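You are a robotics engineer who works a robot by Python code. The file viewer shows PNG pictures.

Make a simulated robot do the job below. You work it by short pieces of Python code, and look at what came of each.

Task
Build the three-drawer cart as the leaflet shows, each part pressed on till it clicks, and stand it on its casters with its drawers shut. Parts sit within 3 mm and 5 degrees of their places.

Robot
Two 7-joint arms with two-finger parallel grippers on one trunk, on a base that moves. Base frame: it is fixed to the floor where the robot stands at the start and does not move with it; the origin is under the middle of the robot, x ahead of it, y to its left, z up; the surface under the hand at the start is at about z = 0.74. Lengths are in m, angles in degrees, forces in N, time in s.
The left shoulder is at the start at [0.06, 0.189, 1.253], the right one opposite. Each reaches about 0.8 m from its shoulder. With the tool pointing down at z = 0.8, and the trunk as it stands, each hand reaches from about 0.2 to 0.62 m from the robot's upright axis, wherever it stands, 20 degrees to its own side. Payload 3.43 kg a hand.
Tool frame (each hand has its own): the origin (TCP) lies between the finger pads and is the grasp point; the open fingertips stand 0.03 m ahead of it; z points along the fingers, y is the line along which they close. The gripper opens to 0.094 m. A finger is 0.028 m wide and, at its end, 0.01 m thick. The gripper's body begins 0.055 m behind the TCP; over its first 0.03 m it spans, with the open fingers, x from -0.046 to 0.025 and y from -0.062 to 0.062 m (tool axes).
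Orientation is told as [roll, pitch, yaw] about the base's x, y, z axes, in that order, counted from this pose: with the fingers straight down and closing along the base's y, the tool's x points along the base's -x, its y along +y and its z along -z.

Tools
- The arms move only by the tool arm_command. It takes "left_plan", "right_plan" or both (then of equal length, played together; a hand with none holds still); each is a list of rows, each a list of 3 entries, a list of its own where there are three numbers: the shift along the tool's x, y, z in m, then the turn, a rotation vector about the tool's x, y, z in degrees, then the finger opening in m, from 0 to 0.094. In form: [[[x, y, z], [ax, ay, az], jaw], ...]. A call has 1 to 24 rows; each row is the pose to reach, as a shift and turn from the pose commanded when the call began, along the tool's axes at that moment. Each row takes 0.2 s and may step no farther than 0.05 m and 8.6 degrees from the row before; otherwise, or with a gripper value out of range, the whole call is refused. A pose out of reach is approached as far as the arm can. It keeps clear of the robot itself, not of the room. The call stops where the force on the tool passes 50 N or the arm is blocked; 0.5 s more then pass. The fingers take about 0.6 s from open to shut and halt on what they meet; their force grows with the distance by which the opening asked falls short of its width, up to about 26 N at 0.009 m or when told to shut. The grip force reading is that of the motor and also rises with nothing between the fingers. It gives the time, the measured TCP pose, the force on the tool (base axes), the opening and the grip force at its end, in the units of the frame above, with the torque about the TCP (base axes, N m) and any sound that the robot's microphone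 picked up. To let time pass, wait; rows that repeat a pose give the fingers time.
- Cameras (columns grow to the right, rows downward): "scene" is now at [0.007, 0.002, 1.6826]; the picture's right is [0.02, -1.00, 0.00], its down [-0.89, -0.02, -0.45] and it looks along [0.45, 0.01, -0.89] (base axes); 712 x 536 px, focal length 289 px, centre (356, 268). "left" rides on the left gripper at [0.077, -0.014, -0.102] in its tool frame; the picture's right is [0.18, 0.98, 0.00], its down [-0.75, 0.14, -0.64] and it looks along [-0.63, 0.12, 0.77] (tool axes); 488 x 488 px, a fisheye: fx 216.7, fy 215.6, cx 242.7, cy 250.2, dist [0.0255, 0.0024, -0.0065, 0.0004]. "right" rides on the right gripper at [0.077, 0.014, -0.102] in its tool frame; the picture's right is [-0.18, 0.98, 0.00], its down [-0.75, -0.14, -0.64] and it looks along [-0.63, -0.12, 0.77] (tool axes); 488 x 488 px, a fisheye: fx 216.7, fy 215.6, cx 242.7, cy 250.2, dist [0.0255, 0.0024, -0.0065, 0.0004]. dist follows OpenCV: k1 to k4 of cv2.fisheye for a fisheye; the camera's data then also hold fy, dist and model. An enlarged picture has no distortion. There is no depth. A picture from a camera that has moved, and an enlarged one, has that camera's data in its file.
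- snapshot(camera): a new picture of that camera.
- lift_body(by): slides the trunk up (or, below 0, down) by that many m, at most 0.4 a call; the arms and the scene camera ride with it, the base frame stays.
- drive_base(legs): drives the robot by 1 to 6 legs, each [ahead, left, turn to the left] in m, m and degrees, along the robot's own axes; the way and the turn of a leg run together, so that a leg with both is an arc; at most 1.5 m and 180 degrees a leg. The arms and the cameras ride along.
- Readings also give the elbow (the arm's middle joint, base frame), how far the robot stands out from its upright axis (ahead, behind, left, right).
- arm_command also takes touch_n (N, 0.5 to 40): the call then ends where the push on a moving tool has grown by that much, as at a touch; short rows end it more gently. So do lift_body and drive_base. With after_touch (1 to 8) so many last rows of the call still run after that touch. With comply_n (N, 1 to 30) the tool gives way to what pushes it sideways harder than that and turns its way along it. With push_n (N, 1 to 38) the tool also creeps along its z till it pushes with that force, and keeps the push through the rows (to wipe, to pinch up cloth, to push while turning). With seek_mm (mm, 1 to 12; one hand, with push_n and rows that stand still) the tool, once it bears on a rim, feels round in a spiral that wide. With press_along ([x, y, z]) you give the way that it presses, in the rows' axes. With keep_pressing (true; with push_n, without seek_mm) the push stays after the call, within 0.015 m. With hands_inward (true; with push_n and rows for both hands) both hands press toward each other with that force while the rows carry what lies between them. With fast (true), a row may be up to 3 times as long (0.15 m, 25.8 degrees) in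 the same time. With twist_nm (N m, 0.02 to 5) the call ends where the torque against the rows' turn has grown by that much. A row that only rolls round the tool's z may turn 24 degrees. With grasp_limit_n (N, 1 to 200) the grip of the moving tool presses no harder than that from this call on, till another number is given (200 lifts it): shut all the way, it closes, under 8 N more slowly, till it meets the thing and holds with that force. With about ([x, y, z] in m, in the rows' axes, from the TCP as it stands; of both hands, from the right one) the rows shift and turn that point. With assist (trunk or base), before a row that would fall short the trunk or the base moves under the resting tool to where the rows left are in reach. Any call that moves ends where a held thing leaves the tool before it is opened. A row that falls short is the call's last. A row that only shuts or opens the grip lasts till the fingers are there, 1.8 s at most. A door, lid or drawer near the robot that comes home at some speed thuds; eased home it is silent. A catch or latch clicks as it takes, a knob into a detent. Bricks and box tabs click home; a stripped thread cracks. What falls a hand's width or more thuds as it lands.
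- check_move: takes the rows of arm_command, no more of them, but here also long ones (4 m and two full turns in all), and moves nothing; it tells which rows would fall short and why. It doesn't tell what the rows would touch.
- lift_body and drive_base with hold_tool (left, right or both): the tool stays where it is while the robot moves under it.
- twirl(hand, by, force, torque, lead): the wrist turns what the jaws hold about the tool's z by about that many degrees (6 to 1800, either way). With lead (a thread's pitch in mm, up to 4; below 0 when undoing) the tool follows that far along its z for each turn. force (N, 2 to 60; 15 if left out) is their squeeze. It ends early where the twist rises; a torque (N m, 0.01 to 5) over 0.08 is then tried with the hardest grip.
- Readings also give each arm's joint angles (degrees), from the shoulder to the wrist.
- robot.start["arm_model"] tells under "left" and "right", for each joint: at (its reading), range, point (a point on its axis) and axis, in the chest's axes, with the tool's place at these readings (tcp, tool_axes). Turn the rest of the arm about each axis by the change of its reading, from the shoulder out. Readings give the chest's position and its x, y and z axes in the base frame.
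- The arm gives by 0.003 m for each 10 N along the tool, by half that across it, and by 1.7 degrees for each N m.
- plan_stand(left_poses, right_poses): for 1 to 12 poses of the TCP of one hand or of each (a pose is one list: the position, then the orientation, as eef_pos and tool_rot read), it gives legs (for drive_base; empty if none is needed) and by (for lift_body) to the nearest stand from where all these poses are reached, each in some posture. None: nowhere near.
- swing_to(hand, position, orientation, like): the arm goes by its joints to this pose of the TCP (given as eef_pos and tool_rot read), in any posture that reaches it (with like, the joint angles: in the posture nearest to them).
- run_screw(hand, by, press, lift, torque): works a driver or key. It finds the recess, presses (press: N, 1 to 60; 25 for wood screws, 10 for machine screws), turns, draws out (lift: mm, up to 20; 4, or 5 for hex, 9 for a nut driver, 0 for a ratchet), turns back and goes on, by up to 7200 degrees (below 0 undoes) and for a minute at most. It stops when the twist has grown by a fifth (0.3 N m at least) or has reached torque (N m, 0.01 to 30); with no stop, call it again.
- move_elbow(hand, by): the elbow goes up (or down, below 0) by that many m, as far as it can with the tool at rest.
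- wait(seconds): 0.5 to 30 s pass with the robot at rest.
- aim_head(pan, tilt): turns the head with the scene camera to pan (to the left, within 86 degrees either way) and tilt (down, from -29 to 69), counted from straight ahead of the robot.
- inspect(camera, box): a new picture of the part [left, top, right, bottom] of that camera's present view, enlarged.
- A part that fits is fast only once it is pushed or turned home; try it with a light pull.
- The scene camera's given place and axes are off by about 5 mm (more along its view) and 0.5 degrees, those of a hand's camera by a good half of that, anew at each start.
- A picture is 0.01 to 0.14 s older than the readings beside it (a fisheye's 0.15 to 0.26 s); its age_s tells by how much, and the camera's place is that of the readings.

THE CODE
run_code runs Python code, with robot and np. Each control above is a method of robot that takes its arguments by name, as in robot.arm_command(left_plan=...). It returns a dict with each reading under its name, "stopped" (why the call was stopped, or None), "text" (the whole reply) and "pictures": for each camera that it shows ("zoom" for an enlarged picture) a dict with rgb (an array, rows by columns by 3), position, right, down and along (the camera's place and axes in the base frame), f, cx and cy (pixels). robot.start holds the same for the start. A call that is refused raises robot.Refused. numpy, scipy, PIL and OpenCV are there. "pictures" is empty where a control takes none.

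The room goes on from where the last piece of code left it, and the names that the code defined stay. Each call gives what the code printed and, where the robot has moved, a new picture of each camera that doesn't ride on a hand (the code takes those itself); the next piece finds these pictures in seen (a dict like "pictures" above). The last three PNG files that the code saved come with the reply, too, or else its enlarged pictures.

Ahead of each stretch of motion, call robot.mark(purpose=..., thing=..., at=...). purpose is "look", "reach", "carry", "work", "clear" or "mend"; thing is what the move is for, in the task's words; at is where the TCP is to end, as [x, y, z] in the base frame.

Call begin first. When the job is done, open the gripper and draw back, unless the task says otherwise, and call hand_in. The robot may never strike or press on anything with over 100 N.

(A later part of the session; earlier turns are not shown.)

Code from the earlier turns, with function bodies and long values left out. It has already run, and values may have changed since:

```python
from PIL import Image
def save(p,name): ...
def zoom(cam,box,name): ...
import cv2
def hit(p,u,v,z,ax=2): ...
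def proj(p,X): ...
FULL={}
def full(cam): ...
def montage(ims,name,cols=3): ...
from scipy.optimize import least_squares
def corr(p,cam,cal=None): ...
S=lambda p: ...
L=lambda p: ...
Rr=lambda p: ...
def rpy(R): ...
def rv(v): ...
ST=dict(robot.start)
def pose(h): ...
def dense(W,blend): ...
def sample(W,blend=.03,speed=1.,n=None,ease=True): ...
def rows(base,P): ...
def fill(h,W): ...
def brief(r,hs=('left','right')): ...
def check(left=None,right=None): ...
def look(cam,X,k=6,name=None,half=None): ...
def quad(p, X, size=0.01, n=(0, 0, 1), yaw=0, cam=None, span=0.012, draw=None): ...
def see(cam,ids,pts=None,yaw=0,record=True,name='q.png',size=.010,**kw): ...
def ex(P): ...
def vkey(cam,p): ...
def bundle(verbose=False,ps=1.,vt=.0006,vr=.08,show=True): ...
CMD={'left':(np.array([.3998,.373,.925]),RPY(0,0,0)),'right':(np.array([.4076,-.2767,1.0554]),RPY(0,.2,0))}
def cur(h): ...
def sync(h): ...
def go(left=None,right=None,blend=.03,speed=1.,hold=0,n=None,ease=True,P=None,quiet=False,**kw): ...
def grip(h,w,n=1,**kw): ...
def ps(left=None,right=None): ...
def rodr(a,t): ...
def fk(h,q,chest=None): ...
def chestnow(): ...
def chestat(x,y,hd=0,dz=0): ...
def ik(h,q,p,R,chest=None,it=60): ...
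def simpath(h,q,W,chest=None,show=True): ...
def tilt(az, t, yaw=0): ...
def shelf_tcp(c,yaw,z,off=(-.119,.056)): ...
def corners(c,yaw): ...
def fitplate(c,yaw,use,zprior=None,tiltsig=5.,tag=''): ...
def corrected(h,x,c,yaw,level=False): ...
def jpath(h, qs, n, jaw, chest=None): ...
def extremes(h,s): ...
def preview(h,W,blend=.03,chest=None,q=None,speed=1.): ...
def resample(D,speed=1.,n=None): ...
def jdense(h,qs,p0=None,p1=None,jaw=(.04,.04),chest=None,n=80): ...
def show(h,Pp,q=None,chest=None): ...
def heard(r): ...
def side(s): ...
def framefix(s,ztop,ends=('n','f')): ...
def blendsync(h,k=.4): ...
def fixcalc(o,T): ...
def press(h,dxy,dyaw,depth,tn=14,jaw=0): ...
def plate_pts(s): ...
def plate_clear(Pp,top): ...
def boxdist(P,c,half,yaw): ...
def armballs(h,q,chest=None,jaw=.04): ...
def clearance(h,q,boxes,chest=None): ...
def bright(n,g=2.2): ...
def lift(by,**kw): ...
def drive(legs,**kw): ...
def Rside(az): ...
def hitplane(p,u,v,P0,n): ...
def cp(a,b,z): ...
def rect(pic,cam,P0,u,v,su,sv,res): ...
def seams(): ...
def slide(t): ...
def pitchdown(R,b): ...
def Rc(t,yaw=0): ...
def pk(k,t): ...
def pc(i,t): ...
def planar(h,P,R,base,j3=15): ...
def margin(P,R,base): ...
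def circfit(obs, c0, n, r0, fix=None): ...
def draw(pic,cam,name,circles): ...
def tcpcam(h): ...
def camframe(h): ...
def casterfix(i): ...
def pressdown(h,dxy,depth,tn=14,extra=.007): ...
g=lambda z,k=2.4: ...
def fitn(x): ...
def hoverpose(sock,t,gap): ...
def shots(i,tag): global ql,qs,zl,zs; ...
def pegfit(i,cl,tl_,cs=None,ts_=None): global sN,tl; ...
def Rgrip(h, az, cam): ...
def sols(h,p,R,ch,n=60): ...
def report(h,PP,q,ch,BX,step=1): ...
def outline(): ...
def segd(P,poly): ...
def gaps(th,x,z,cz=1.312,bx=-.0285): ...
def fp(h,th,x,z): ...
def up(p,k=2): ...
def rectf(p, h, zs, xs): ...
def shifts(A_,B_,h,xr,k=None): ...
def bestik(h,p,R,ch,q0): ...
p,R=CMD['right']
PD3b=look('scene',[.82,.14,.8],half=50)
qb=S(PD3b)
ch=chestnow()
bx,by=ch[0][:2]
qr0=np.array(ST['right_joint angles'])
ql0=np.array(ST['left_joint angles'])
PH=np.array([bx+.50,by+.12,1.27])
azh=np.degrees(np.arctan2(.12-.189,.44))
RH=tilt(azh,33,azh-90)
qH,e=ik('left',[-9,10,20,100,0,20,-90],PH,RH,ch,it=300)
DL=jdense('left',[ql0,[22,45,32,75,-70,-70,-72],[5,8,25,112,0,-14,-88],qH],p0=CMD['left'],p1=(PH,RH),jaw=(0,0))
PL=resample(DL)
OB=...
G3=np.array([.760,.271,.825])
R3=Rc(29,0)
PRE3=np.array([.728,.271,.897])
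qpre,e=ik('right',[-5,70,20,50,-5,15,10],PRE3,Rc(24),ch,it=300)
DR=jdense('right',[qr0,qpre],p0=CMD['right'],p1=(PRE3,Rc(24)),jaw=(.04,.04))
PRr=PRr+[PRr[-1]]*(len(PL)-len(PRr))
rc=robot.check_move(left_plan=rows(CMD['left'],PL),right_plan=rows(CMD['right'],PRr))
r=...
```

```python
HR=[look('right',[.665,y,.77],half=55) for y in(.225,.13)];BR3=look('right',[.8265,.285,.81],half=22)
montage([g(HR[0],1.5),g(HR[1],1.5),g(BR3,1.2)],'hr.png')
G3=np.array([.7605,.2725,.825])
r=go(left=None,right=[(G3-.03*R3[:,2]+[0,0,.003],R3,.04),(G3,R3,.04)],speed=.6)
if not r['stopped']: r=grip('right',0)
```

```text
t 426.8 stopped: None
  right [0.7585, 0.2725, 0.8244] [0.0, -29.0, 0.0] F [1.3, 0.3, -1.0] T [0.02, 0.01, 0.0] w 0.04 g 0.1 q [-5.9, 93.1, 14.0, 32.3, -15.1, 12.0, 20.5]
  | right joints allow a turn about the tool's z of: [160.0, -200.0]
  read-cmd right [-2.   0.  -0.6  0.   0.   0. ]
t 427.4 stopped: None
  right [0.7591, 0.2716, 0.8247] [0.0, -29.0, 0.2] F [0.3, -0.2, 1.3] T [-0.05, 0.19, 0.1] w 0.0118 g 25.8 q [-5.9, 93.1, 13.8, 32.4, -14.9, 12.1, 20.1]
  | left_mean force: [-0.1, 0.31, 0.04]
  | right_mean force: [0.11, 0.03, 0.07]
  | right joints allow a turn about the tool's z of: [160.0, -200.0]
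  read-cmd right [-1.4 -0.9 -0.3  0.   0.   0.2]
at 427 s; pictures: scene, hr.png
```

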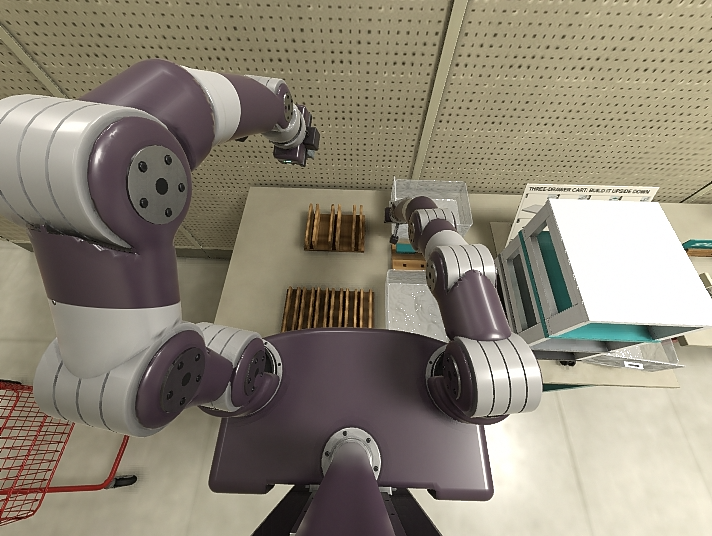

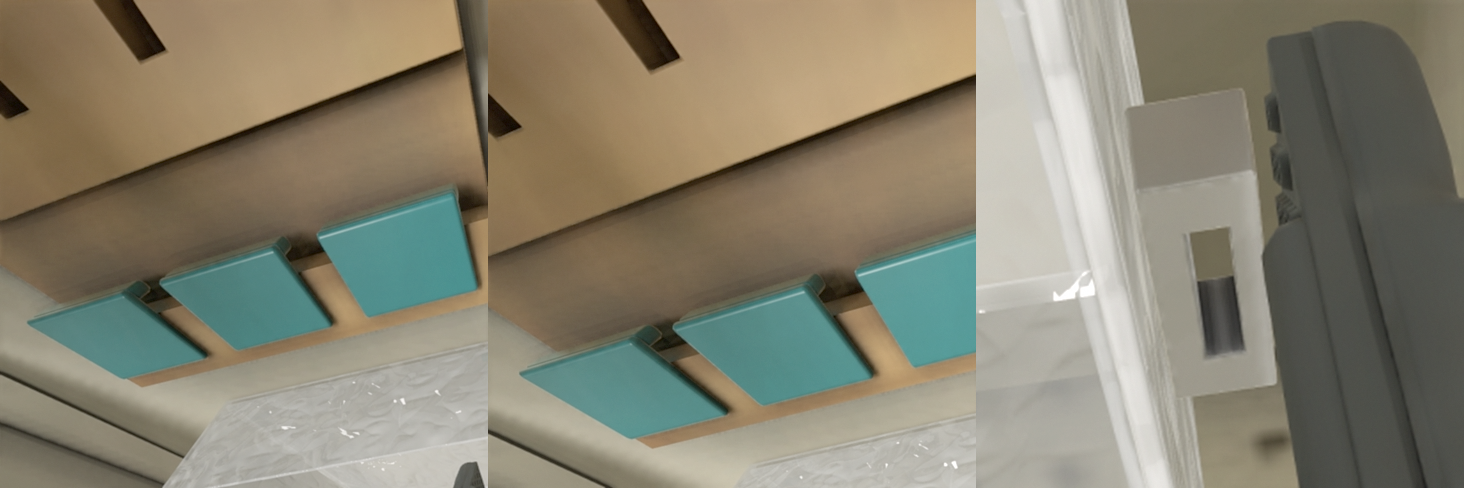

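```python
full('right');REF3=FULL['right'];pg,Rg3=pose('right')
# drawer axes: u into the drawer, v to the left seen from the front, w up; origin: bottom, middle of the gripped wall
Dd=rv([0,0,-90]);Od=np.array([.8275,pg[1],.74]);DIN={'right':(Rg3.T@(Od-pg),Rg3.T@Dd)}
DBOX=np.array([[u,v,w] for u in np.linspace(0,.277,8) for v in(-.1045,.1045) for w in(0,.105)]+[[.277,v,w] for v in np.linspace(-.1,.1,6) for w in(0,.105)]+[[-.004,v,w] for v in(-.1185,.1185) for w in(0,.11)])
def dpose(h,s): o,M=DIN[h];return s[0]+s[1]@o,s[1]@M
def dpts(h,s): o,M=dpose(h,s);return o+DBOX@M.T
def dgap(h,s,B): P=dpts(h,s);return ' '.join('%s %.3f'%(n,boxdist(P,np.array(b[0]),np.array(b[1]),b[2]).min()) for n,b in B.items())+' maxx %.3f'%P[:,0].max()
sh=ch[0]+[.0615,-.189,0]
def inplane(P):
    az=np.degrees(np.arctan2(P[1]-sh[1],P[0]-sh[0]));return (np.array(P),Rc(29,az),0)
p,R=CMD['right']
W=[(p+[-.002,0,.025],R,0),inplane([.745,.277,.885]),inplane([.71,.295,.93]),inplane([.65,.32,.975]),inplane([.57,.345,.985]),(np.array([.47,.35,.985]),Rc(29,55),0),(np.array([ch[0][0]+.27,ch[0][1]-.066,.98]),Rc(29,90),0)]
PP=sample(fill('right',W),.02,speed=.85);print(len(PP))
OB={'cart':([.421,-.1545,.961],[.144,.126,.221],0),'D1':([.40,.2,.795],[.145,.12,.055],0),'hnd':([.63,.135,.76],[.07,.135,.02],0),'rack':([.74,.495,.78],[.09,.125,.042],0)}
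q=np.array(ST['right_joint angles'])
for s in PP:
    q,e=ik('right',q,s[0],s[1],ch);print(np.round(s[0],3),np.round(q),'%.3f'%e,dgap('right',s,OB))
print(robot.check_move(right_plan=rows(CMD['right'],PP[:24]))['text'])
```

```text
19
[0.758 0.273 0.847] [ -6.  87.  17.  36. -15.  11.  20.] 0.000 cart 0.160 D1 0.163 hnd 0.010 rack 0.093 maxx 0.945
[0.744 0.278 0.883] [-6. 76. 19. 51. -5.  5.  6.] 0.000 cart 0.170 D1 0.149 hnd 0.020 rack 0.093 maxx 0.941
[0.722 0.289 0.914] [-7. 67. 19. 65. -3. -0.  3.] 0.000 cart 0.160 D1 0.127 hnd 0.049 rack 0.084 maxx 0.928
[0.696 0.301 0.941] [-8. 59. 23. 74. -2. -4.  2.] 0.000 cart 0.146 D1 0.101 hnd 0.076 rack 0.066 maxx 0.909
[0.666 0.313 0.963] [-10.  51.  26.  82.  -1.  -7.   1.] 0.000 cart 0.133 D1 0.076 hnd 0.098 rack 0.062 maxx 0.887
[0.631 0.326 0.977] [-12.  44.  29.  90.  -1. -12.   1.] 0.000 cart 0.121 D1 0.056 hnd 0.113 rack 0.071 maxx 0.862
[0.594 0.338 0.982] [-15.  39.  33.  96.  -1. -17.   0.] 0.000 cart 0.113 D1 0.048 hnd 0.117 rack 0.075 maxx 0.835
[0.561 0.345 0.985] [-16.  35.  35. 102.  -6. -21.   2.] 0.000 cart 0.119 D1 0.050 hnd 0.120 rack 0.078 maxx 0.822
[0.542 0.346 0.985] [-15.  34.  37. 105. -15. -24.   3.] 0.000 cart 0.135 D1 0.050 hnd 0.120 rack 0.078 maxx 0.824
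[0.524 0.347 0.985] [-14.  33.  37. 108. -22. -27.   2.] 0.000 cart 0.154 D1 0.050 hnd 0.120 rack 0.078 maxx 0.823
[0.506 0.348 0.985] [-13.  32.  38. 110. -28. -29.   0.] 0.000 cart 0.174 D1 0.050 hnd 0.120 rack 0.078 maxx 0.819
[0.488 0.349 0.985] [-12.  31.  39. 112. -34. -31.  -2.] 0.000 cart 0.196 D1 0.050 hnd 0.120 rack 0.078 maxx 0.810
[0.47  0.349 0.985] [-11.  31.  39. 114. -39. -32.  -5.] 0.000 cart 0.218 D1 0.050 hnd 0.120 rack 0.078 maxx 0.796
[0.451 0.348 0.984] [-10.  30.  40. 116. -45. -33.  -8.] 0.000 cart 0.240 D1 0.049 hnd 0.119 rack 0.077 maxx 0.777
[0.431 0.346 0.983] [ -8.  30.  41. 117. -49. -34. -12.] 0.000 cart 0.262 D1 0.048 hnd 0.118 rack 0.076 maxx 0.753
[0.412 0.344 0.982] [ -7.  30.  42. 118. -54. -34. -16.] 0.000 cart 0.284 D1 0.047 hnd 0.117 rack 0.075 maxx 0.724
[0.392 0.342 0.981] [ -6.  29.  42. 119. -58. -34. -20.] 0.000 cart 0.306 D1 0.046 hnd 0.116 rack 0.074 maxx 0.691
[0.377 0.34  0.98 ] [ -6.  29.  43. 120. -61. -33. -23.] 0.000 cart 0.319 D1 0.046 hnd 0.117 rack 0.074 maxx 0.662
[0.369 0.34  0.98 ] [ -6.  29.  43. 121. -62. -33. -25.] 0.000 cart 0.318 D1 0.045 hnd 0.120 rack 0.073 maxx 0.646
every row is in reach
at 427 s; pictures: scene
```

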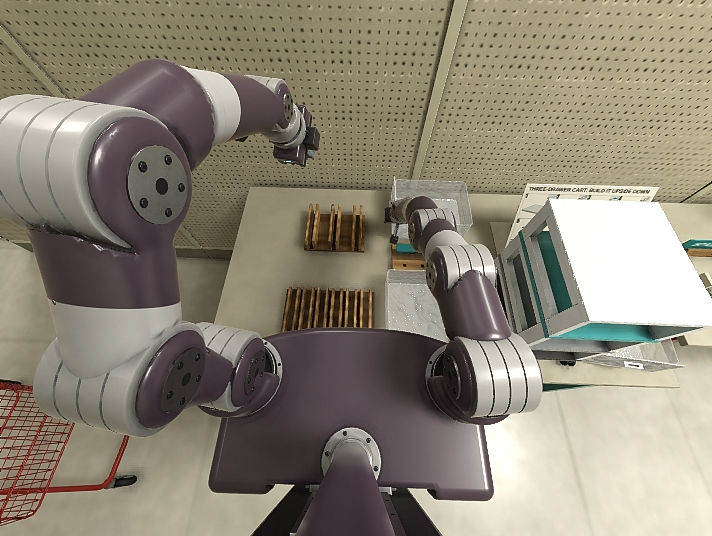

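```python
robot.mark(purpose='carry',thing='drawer',at=[.21,-.22,.89])
r=go(P={'right':[(p+[0,0,z],R,0) for z in(.004,.014,.028,.04)]})
W=[inplane([.75,.277,.895]),inplane([.715,.293,.94]),inplane([.65,.32,.978]),inplane([.57,.345,.988]),(np.array([.47,.35,.988]),Rc(29,55),0),(np.array([ch[0][0]+.27,ch[0][1]-.066,.985]),Rc(29,90),0)]
rc=check(right=W)
ok=abs(r['right_force'][2]+2.3)<1.5 and r['right_width']>.009 and abs(r['right_ft_torque'][0])>.2
print(ok)
if ok and 'every row' in rc['text']: r=go(right=W,blend=.02,speed=.85)
full('right');montage([REF3,FULL['right']],'p3.png')
```

```text
t 429.3 stopped: None
  right [0.7611, 0.2735, 0.8649] [0.0, -29.0, -0.1] F [0.4, -0.1, -2.6] T [0.29, 0.13, -0.01] w 0.0117 g 25.8 q [-5.9, 81.8, 19.8, 39.2, -17.2, 10.6, 22.7]
  | right joints allow a turn about the tool's z of: [160.0, -200.0]
  read-cmd right [ 0.6  1.  -0.1 -0.   0.  -0.1]
every row is in reach
True
t 433.7 stopped: None
  right [0.3681, 0.3378, 0.9851] [0.2, -28.6, 89.7] F [0.0, -0.3, -1.5] T [-0.16, 0.24, 0.02] w 0.0116 g 26.3 q [-6.2, 24.0, 48.8, 118.1, -65.0, -31.6, -20.8]
  | right joints allow a turn about the tool's z of: [210.0, -190.0]
  read-cmd right [-0.7 -1.7  0.1 -0.4  0.2 -0.2]
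at 434 s; pictures: scene, p3.png
```

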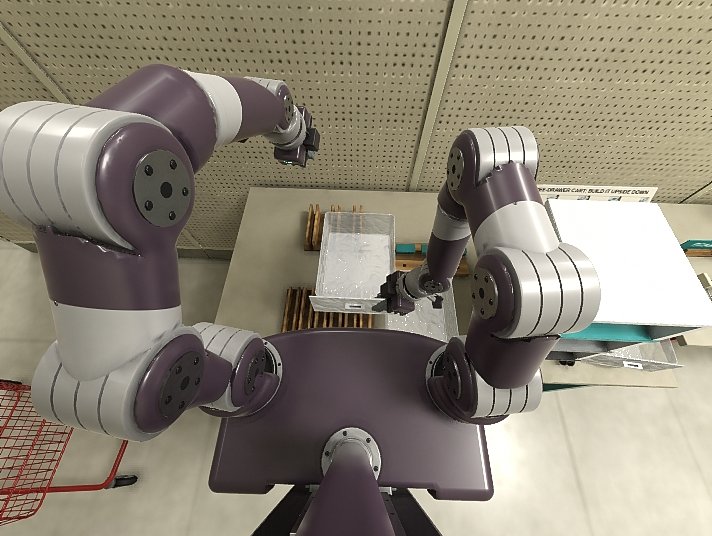

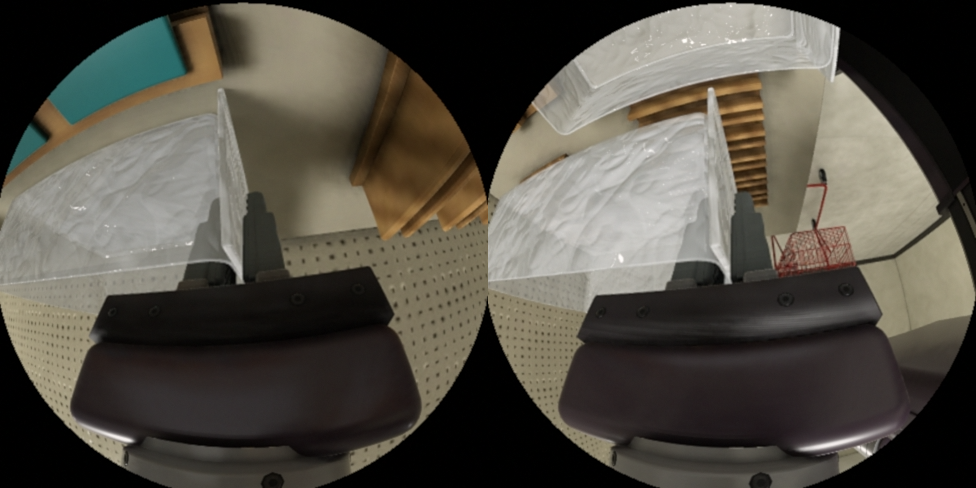

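```python
b=np.array(ST['robot x, y, heading']);Rb=rv([0,0,b[2]])[:2,:2]
l1=Rb.T@(np.array([-.292,.15])-b[:2]);l2=Rb.T@(np.array([-.292,-.155])-np.array([-.292,.15]))
r=drive([[float(l1[0]),float(l1[1]),0],[float(l2[0]),float(l2[1]),0]])
full('scene');z=zoom('scene',[290,150,420,310],'ins.png')
```

```text
t 438.6 stopped: None
  left [0.2125, -0.0374, 1.2712] [33.0, 0.1, -98.7] F [0.5, -0.2, 0.0] T [0.02, -0.02, 0.01] w 0.0 g 19.4 q [-9.3, -10.9, 43.3, 88.1, -0.2, 26.3, -89.8]
  right [-0.0195, -0.2253, 0.9858] [-0.1, -29.1, 90.0] F [0.8, -0.6, -2.4] T [-0.17, 0.31, -0.03] w 0.0116 g 26.6 q [-5.7, 24.0, 49.1, 118.0, -65.2, -32.1, -21.4]
base [-0.2896 -0.1589  0.5   ] [array([2. , 2.5, 1.2]), array([0. , 0.6, 0.8])]
at 439 s; pictures: scene, ins.png
```

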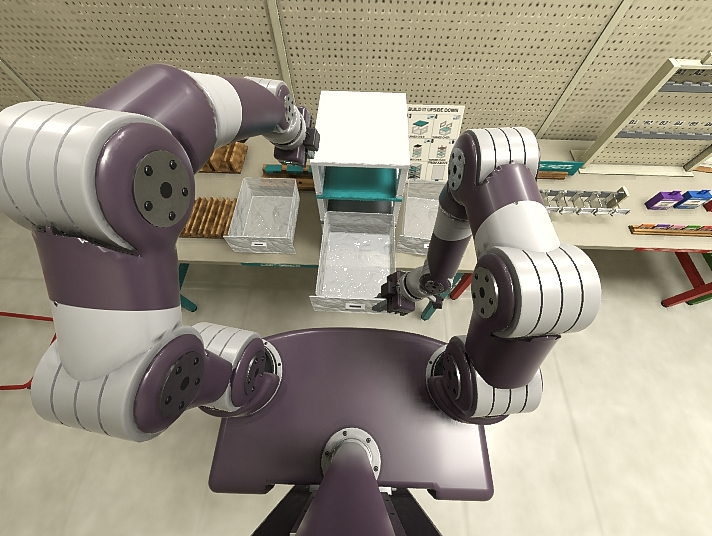

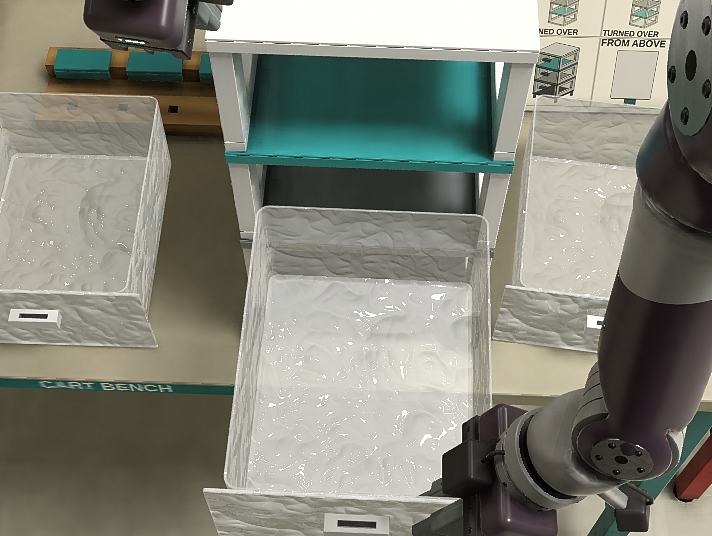

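```python
def tiles(pts,name,half=12,cam='scene',cols=3,k=1.3):
    Zs=[];ims=[]
    for X in pts:
        z=look(cam,X,half=half);Zs.append(z);im=g(z,k).copy();u,v=proj(corr(z,cam),X);cv2.drawMarker(im,(int(round(u)),int(round(v))),(255,0,0),cv2.MARKER_TILTED_CROSS,14,1);ims.append(im)
    montage(ims,name,cols=cols);return Zs
ZC_=tiles([[.277,-.1545+.125,1.182],[.277,-.1545-.125,1.182],[.565,-.1545+.125,1.182],[.565,-.1545-.125,1.182],[.277,-.1545+.125,1.058],[.277,-.1545-.125,1.058]],'t1.png',cols=2)
o,M=dpose('right',pose('right'));print(o,M)
ZD_=tiles([o+M@v for v in([.277,.1045,.105],[.277,-.1045,.105],[-.002,.1185,.11],[-.002,.1185,0])],'t2.png',cols=2)
```

```text
[-0.0191 -0.1568  0.9012] [[ 1.      0.0043 -0.0015]
 [-0.0043  1.     -0.0017]
 [ 0.0015  0.0018  1.    ]]
at 439 s; pictures: t1.png, t2.png
```

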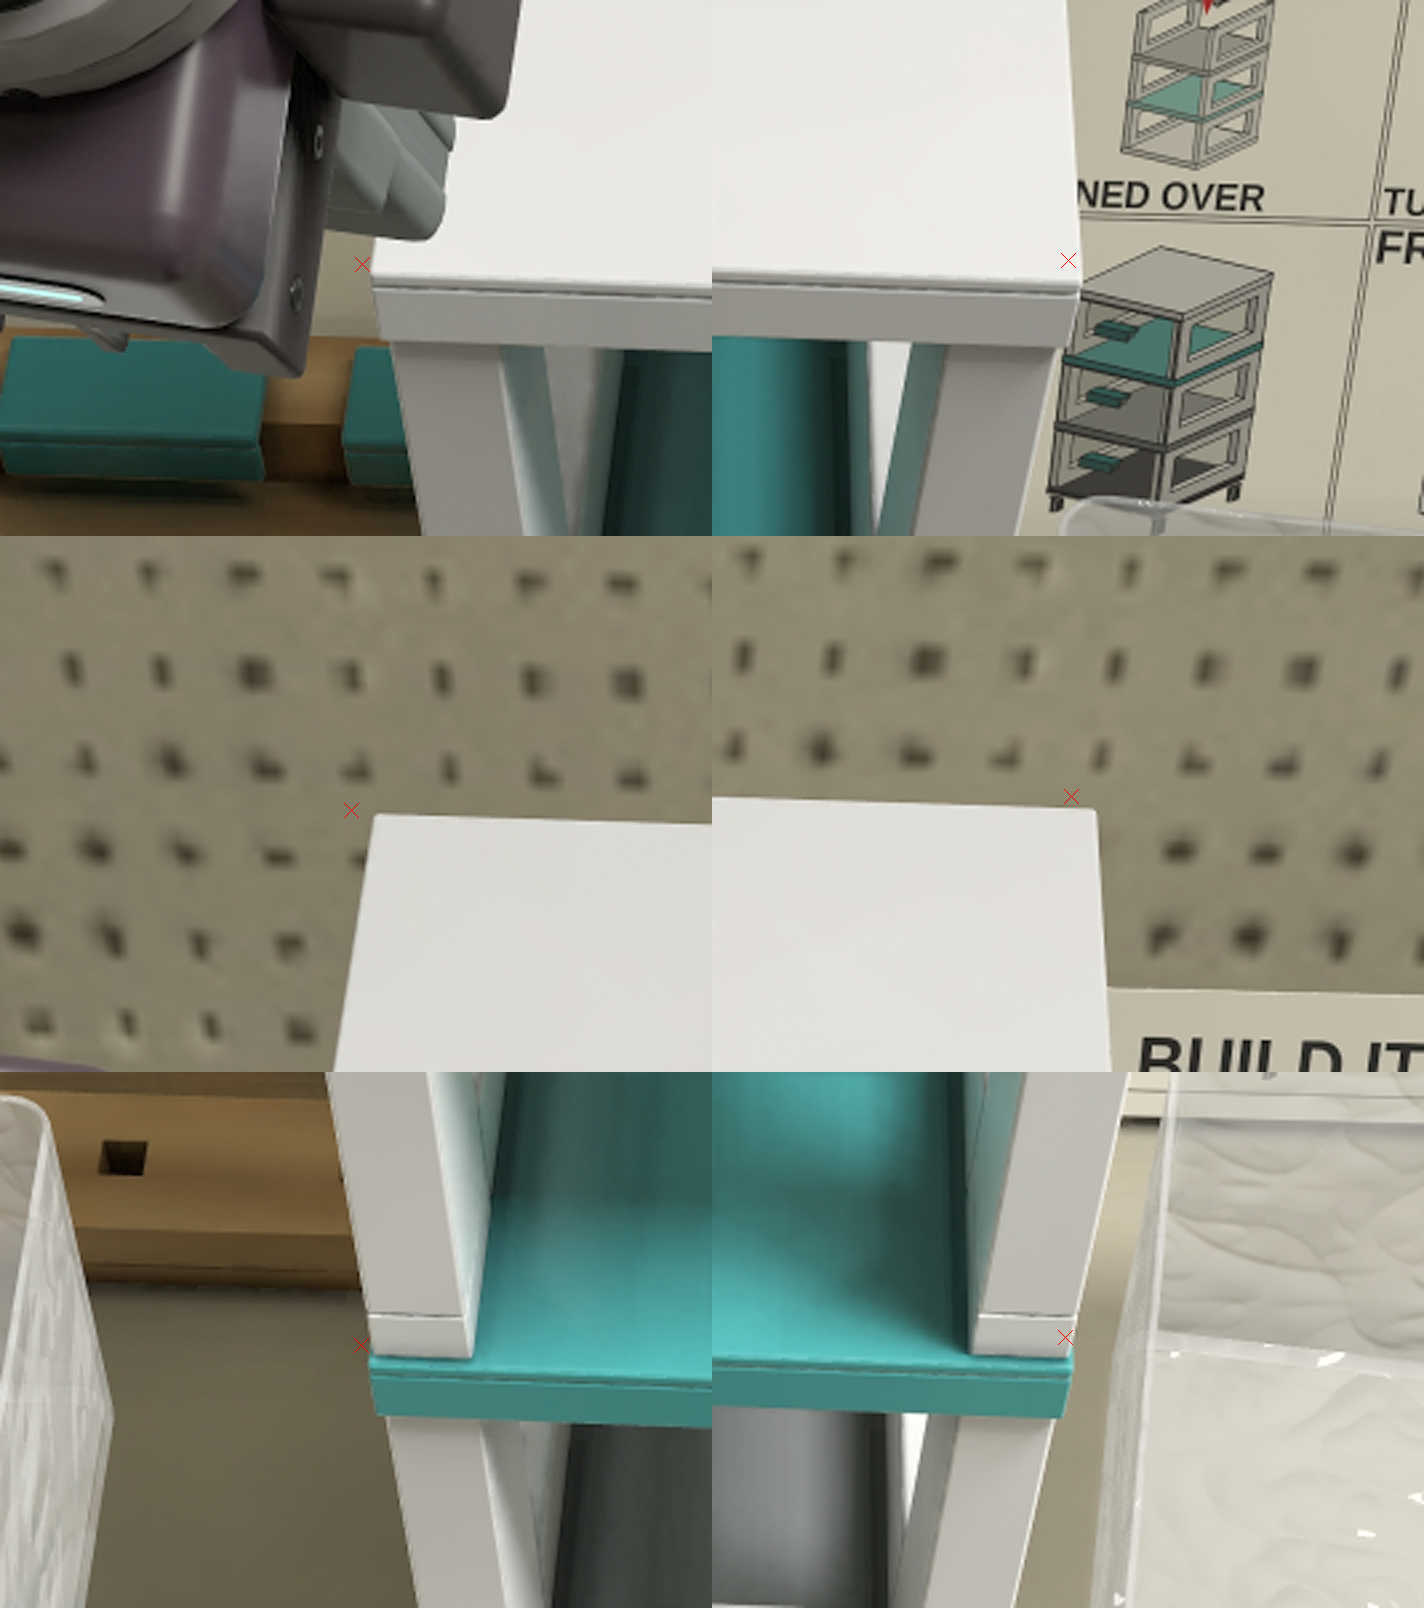

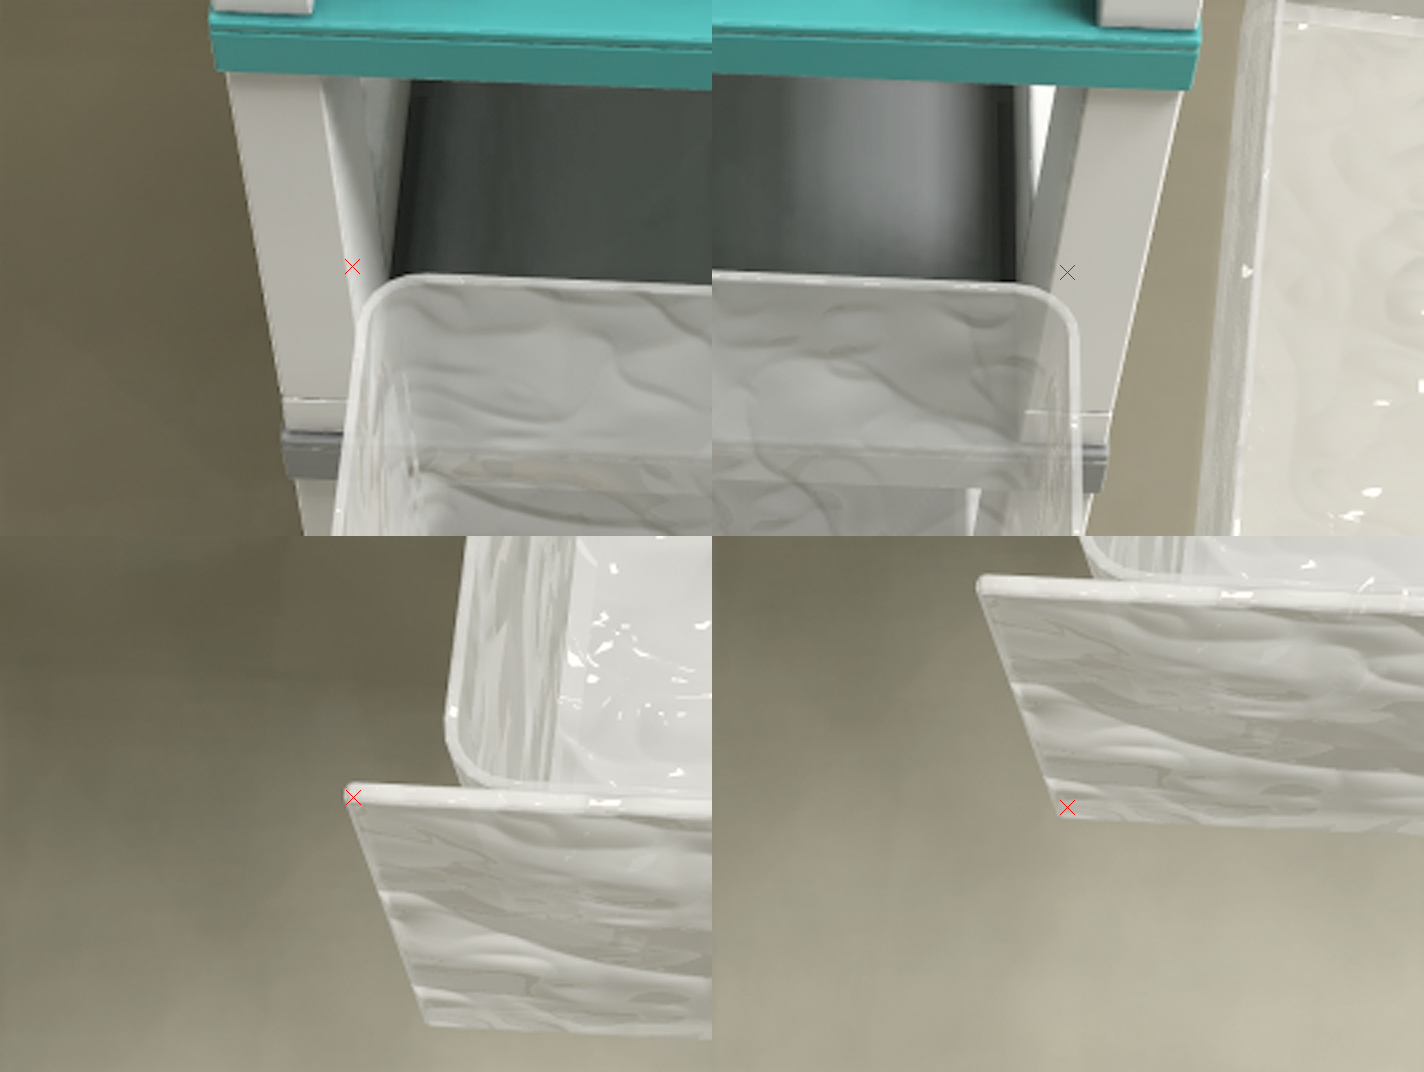

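```python
def fitcart(Zs,uv):
    def f(x):
        D=rv([0,0,x[3]]);return np.concatenate([proj(S(z),x[:3]+D@[a*.14425,b*.125,0])-u for z,u,(a,b) in zip(Zs,uv,((-1,1),(-1,-1),(1,1),(1,-1))) if u is not None])
    s=least_squares(f,[.42,-.155,1.182,0],x_scale=[1e-3]*3+[.1]);print('cart top',np.round(s.x,4),'res px',np.round(s.fun,1));return s.x
x=fitcart(ZC_[:4],[(371,275),(370,284),(376,279),(384,273)])
print([np.round(hit(S(z),*u,1.182),4) for z,u in zip(ZC_[:4],[(371,275),(370,284),(376,279),(384,273)])])
print('posts',[np.round(hit(S(ZC_[k]),*u,1.057),4) for k,u in((4,(473,286)),(4,(374,283)),(5,(259,282)),(5,(356,285)))])
XF=.2725
for n,k,u in(('white top',0,(450,277)),('white bottom',0,(450,343)),('teal top',4,(420,293)),('teal bottom',4,(420,345))): print(n,np.round(hit(S(ZC_[k]),*u,XF,0),4))
for n,k,u in(('teal top',0,(260,21)),('teal bottom',0,(260,73)),('grey top',0,(310,437)),('grey bottom',0,(310,480))): print(n,np.round(hit(S(ZD_[k]),*u,XF,0),4))
for zz in(1.006,1.002):
  print(zz,[np.round(hit(S(ZD_[k]),*u,zz),4).tolist() for k,u in((0,(440,274)),(1,(290,282)),(0,(355,340)),(0,(333,530)),(1,(367,350)),(1,(375,530)),(2,(445,179)),(2,(466,0)))])
full('left');full('right');montage([up(FULL['left']),up(FULL['right'])],'lr.png',cols=2)
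```

```text
cart top [ 0.4173 -0.1577  1.1825 -0.5732] res px [-0.2 -0.3  0.  -1.3 -1.3  0.8  1.6  1.1]
[array([ 0.2747, -0.0312,  1.182 ]), array([ 0.272 , -0.2814,  1.182 ]), array([ 0.5638, -0.0343,  1.182 ]), array([ 0.5614, -0.284 ,  1.182 ])]
posts [array([ 0.2756, -0.0498,  1.057 ]), array([ 0.2756, -0.0318,  1.057 ]), array([ 0.2733, -0.2627,  1.057 ]), array([ 0.2733, -0.2801,  1.057 ])]
white top [ 0.2725 -0.0441  1.1841]
white bottom [ 0.2725 -0.0424  1.1707]
teal top [ 0.2725 -0.0406  1.0583]
teal bottom [ 0.2725 -0.039   1.0441]
teal top [ 0.2725 -0.0406  1.0583]
teal bottom [ 0.2725 -0.039   1.0441]
grey top [ 0.2725 -0.037   0.932 ]
grey bottom [ 0.2725 -0.0355  0.9169]
1.006 [[0.2576, -0.0703, 1.006], [0.2548, -0.2504, 1.006], [0.2416, -0.0555, 1.006], [0.1986, -0.055, 1.006], [0.2396, -0.2645, 1.006], [0.1992, -0.2648, 1.006], [-0.0039, -0.0511, 1.006], [0.0282, -0.0515, 1.006]]
1.002 [[0.2607, -0.0698, 1.002], [0.2579, -0.2509, 1.002], [0.2446, -0.0549, 1.002], [0.2013, -0.0544, 1.002], [0.2426, -0.265, 1.002], [0.2019, -0.2654, 1.002], [-0.0023, -0.0504, 1.002], [0.03, -0.0508, 1.002]]
at 439 s; pictures: lr.png
```

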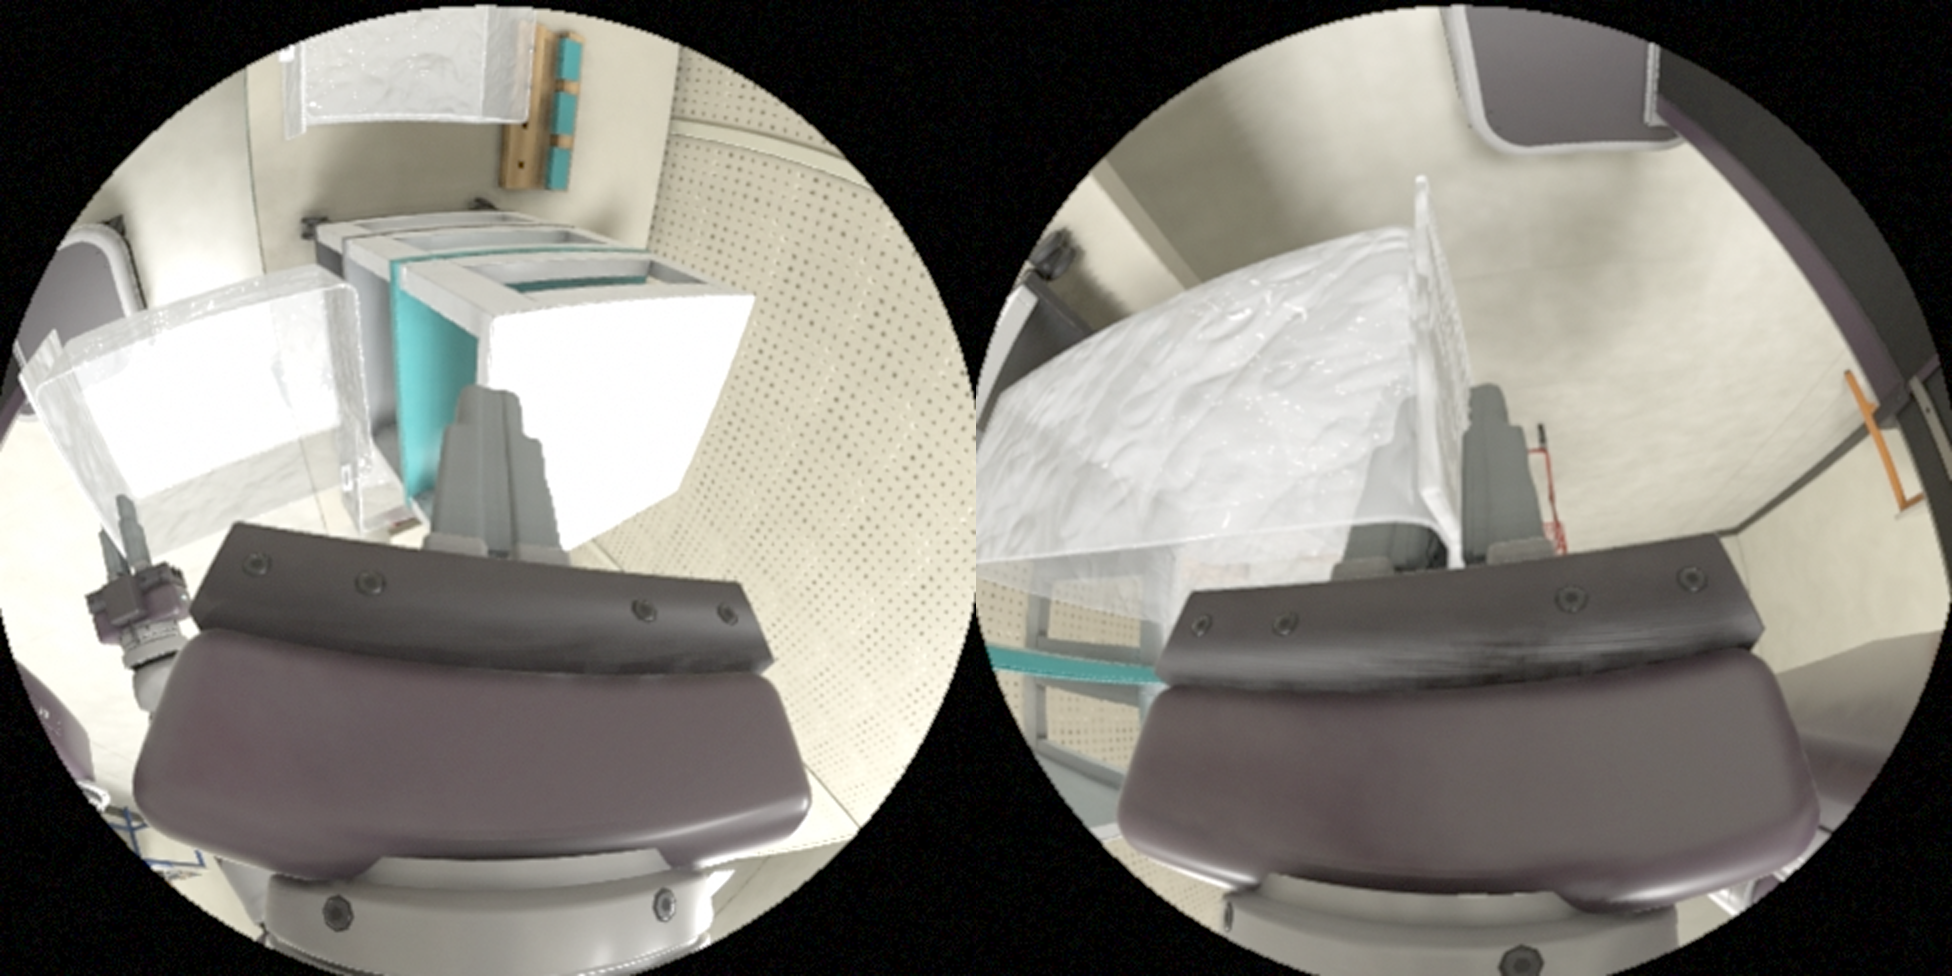

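```python
Cn=np.array([.4173,-.1577,0]);Yn=-.57;Dn=rv([0,0,Yn]);TOPZ=1.1825
def dg(z,k=.6): return np.clip((np.asarray(z['rgb'])/255.)**(1/k)*255,0,255).astype(np.uint8)
ZL_=[look('left',X,half=30) for X in([.257,-.06,.97],[.255,-.255,1.0],[.2735,-.04,1.057])]
montage([cv2.resize(dg(z),(700,700),interpolation=cv2.INTER_CUBIC) for z in ZL_],'t3.png')
zb=look('scene',[.25,-.07,.90],half=16);Image.fromarray(dg(zb)).resize((1424,1072),Image.BICUBIC).save('t4.png')
```

```text
at 439 s; pictures: t4.png
```

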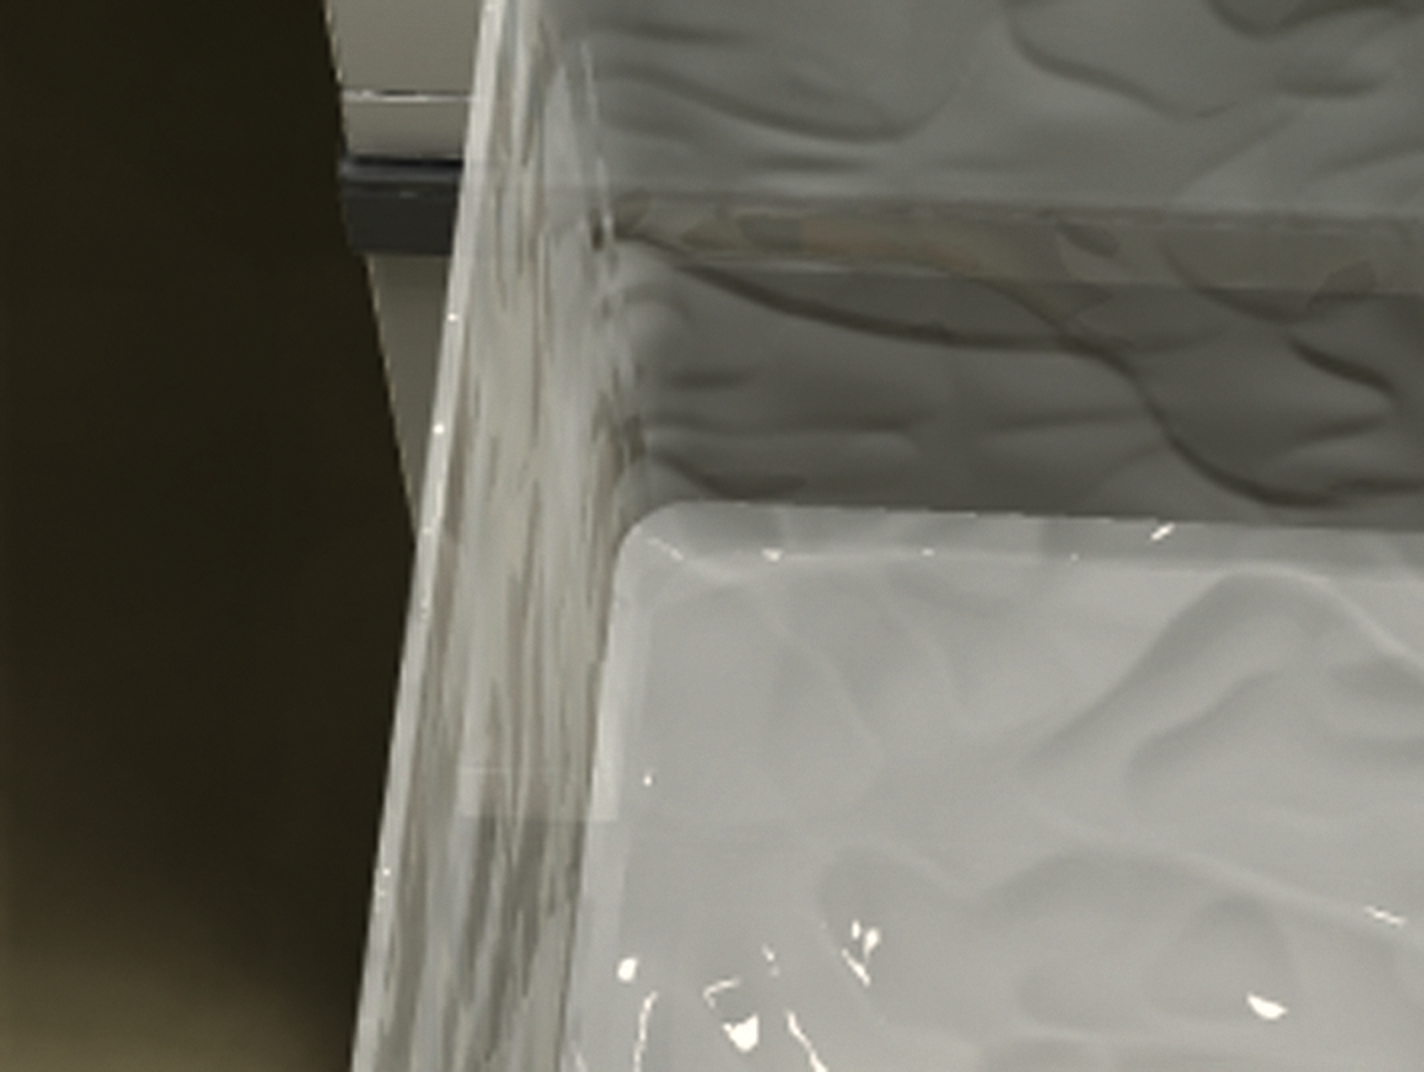

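View /workdir/runs/start0/t3.png

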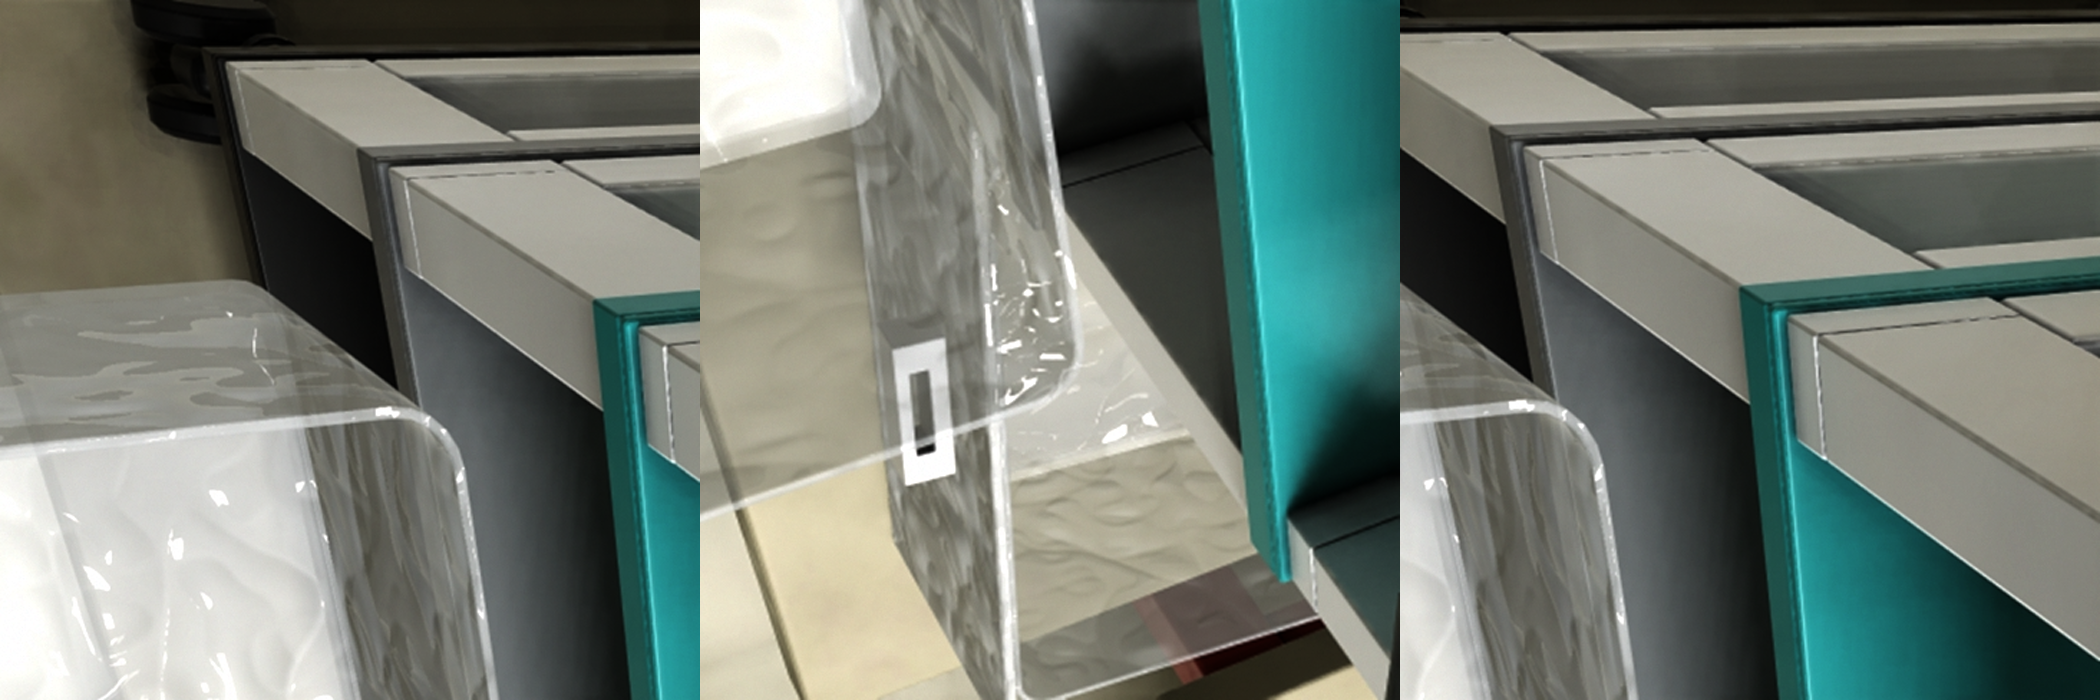

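```python
k=488/700
tc=hit(S(ZC_[4]),370,287,1.0567);tl_=hit(L(ZL_[2]),372*k,308*k,1.0567);print(tc,tl_);offL=tc-tl_
def hl(i,u,v,z): return hit(L(ZL_[i]),u*k,v*k,z)+offL
for zz in(.998,1.002,1.006,1.01):
    a=hl(0,300,415,zz);b=hit(S(ZD_[0]),355,340,zz);c=hl(0,470,500,zz);d=hit(S(ZD_[0]),440,274,zz);e=hl(1,365,230,zz);f_=hit(S(ZD_[1]),290,282,zz)
    print(zz,'left wall y',np.round([a[1],b[1]],4),'rear x left',np.round([c[0],d[0]],4),'rear x right',np.round([e[0],f_[0]],4))
for yy in(-.0555,-.057): print('bottom edge',np.round(hit(L(ZL_[0]),200*k,281*k,yy-offL[1],1)+offL,4),'rim',np.round(hit(L(ZL_[0]),300*k,415*k,yy-offL[1],1)+offL,4))
print('floor rear edge',[np.round(hit(S(zb),450,256,xx,0),4) for xx in(.255,.2575)],'floor left edge',np.round(hit(S(zb),295,380,.903),4))
```

```text
[ 0.2749 -0.0311  1.0567] [ 0.2745 -0.0287  1.0567]
0.998 left wall y [-0.0564 -0.0543] rear x left [0.2625 0.2638] rear x right [0.2594 0.261 ]
1.002 left wall y [-0.0552 -0.0549] rear x left [0.2613 0.2607] rear x right [0.2583 0.2579]
1.006 left wall y [-0.0541 -0.0555] rear x left [0.2601 0.2576] rear x right [0.2571 0.2548]
1.01 left wall y [-0.0529 -0.0561] rear x left [0.2589 0.2545] rear x right [0.2559 0.2517]
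bottom edge [ 0.2399 -0.0555  0.9019] rim [ 0.2329 -0.0555  1.001 ]
bottom edge [ 0.2411 -0.057   0.8951] rim [ 0.2341 -0.057   0.9958]
floor rear edge [array([ 0.255 , -0.088 ,  0.8985]), array([ 0.2575, -0.0877,  0.8948])] floor left edge [ 0.2204 -0.0585  0.903 ]
at 439 s; pictures: none, as the robot has not moved
```

```python
for h in CMD: blendsync(h,1.)
def setdin(h,o,yaw,pitch,roll=0):
    p,R=CMD[h];M=rv([0,0,yaw])@rv([0,pitch,0])@rv([roll,0,0]);DIN[h]=(R.T@(np.array(o)-p),R.T@M)
def dtcp(h,o,M): a,B=DIN[h];R=M@B.T;return o-R@a,R
SHELF=[.805,.931,1.0567]
def slot(h,k,gap,dz=.0037): return dtcp(h,cp(-.14425-gap,0,SHELF[k]+dz),Dn)
setdin('right',[-.0191,-.1558,.9012],-.98,.7)
T,RT=slot('right',0,.291);print(T,rpy(RT))
HL=np.array([.302,-.072,1.2100]);RH=CMD['left'][1]
WL=[(HL+[-.004,0,.02],RH,0),(HL+[0,0,.006],RH,0),(HL,RH,0)]
WR=[(T,RT,0)]
rc=check(left=WL);rc2=check(right=WR+[(*slot('right',0,.072),0)])
if 'every row' in rc['text'] and 'every row' in rc2['text']:
    PL=sample(fill('left',WL[:1]))+[(HL+[0,0,z],RH,0) for z in(.011,.005,.002,0)]
    PRr=sample(fill('right',WR),n=len(PL))
    r=go(P={'left':PL,'right':PRr},hold=2)
    full('scene');z=zoom('scene',[290,150,420,310],'ins.png')
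    o,M=dpose('right',CMD['right'])
    ZI=tiles([o+M@[.262,.1045,.105],o+M@[.262,-.1045,.105],cp(-.14425,.125,TOPZ),cp(-.14425,-.125,TOPZ),o+M@[.02,.1045,.105],cp(.14425,-.125,TOPZ)],'t5.png',cols=2,k=1.1)
```

```text
[-0.0189 -0.2229  0.8933] [ -0.9009 -29.0856  90.7994]
every row is in reach
every row is in reach
t 441.3 stopped: None
  left [0.3008, -0.0726, 1.211] [33.3, 0.0, -98.8] F [0.7, -0.7, 3.8] T [-0.04, -0.07, 0.01] w 0.0 g 19.0 q [-12.1, 13.3, 39.2, 71.1, -4.0, 23.0, -84.0]
  right [-0.0183, -0.2219, 0.8924] [-0.9, -29.0, 90.5] F [-0.7, 1.0, -3.1] T [-0.17, 0.28, 0.0] w 0.0116 g 25.9 q [-6.6, 39.3, 61.1, 96.0, -56.6, -35.0, -30.9]
  | left_mean force: [0.98, -1.1, 3.56]
  | right_mean force: [-0.02, -0.14, -2.21]
  | left joints allow a turn about the tool's z of: [80.0, -250.0]
  | right joints allow a turn about the tool's z of: [220.0, -170.0]
  read-cmd left [-1.2 -0.6  1.  -0.1 -0.3 -0.1]
  read-cmd right [ 0.6  1.  -0.9 -0.1 -0.  -0.3]
at 441 s; pictures: scene, ins.png, t5.png
```

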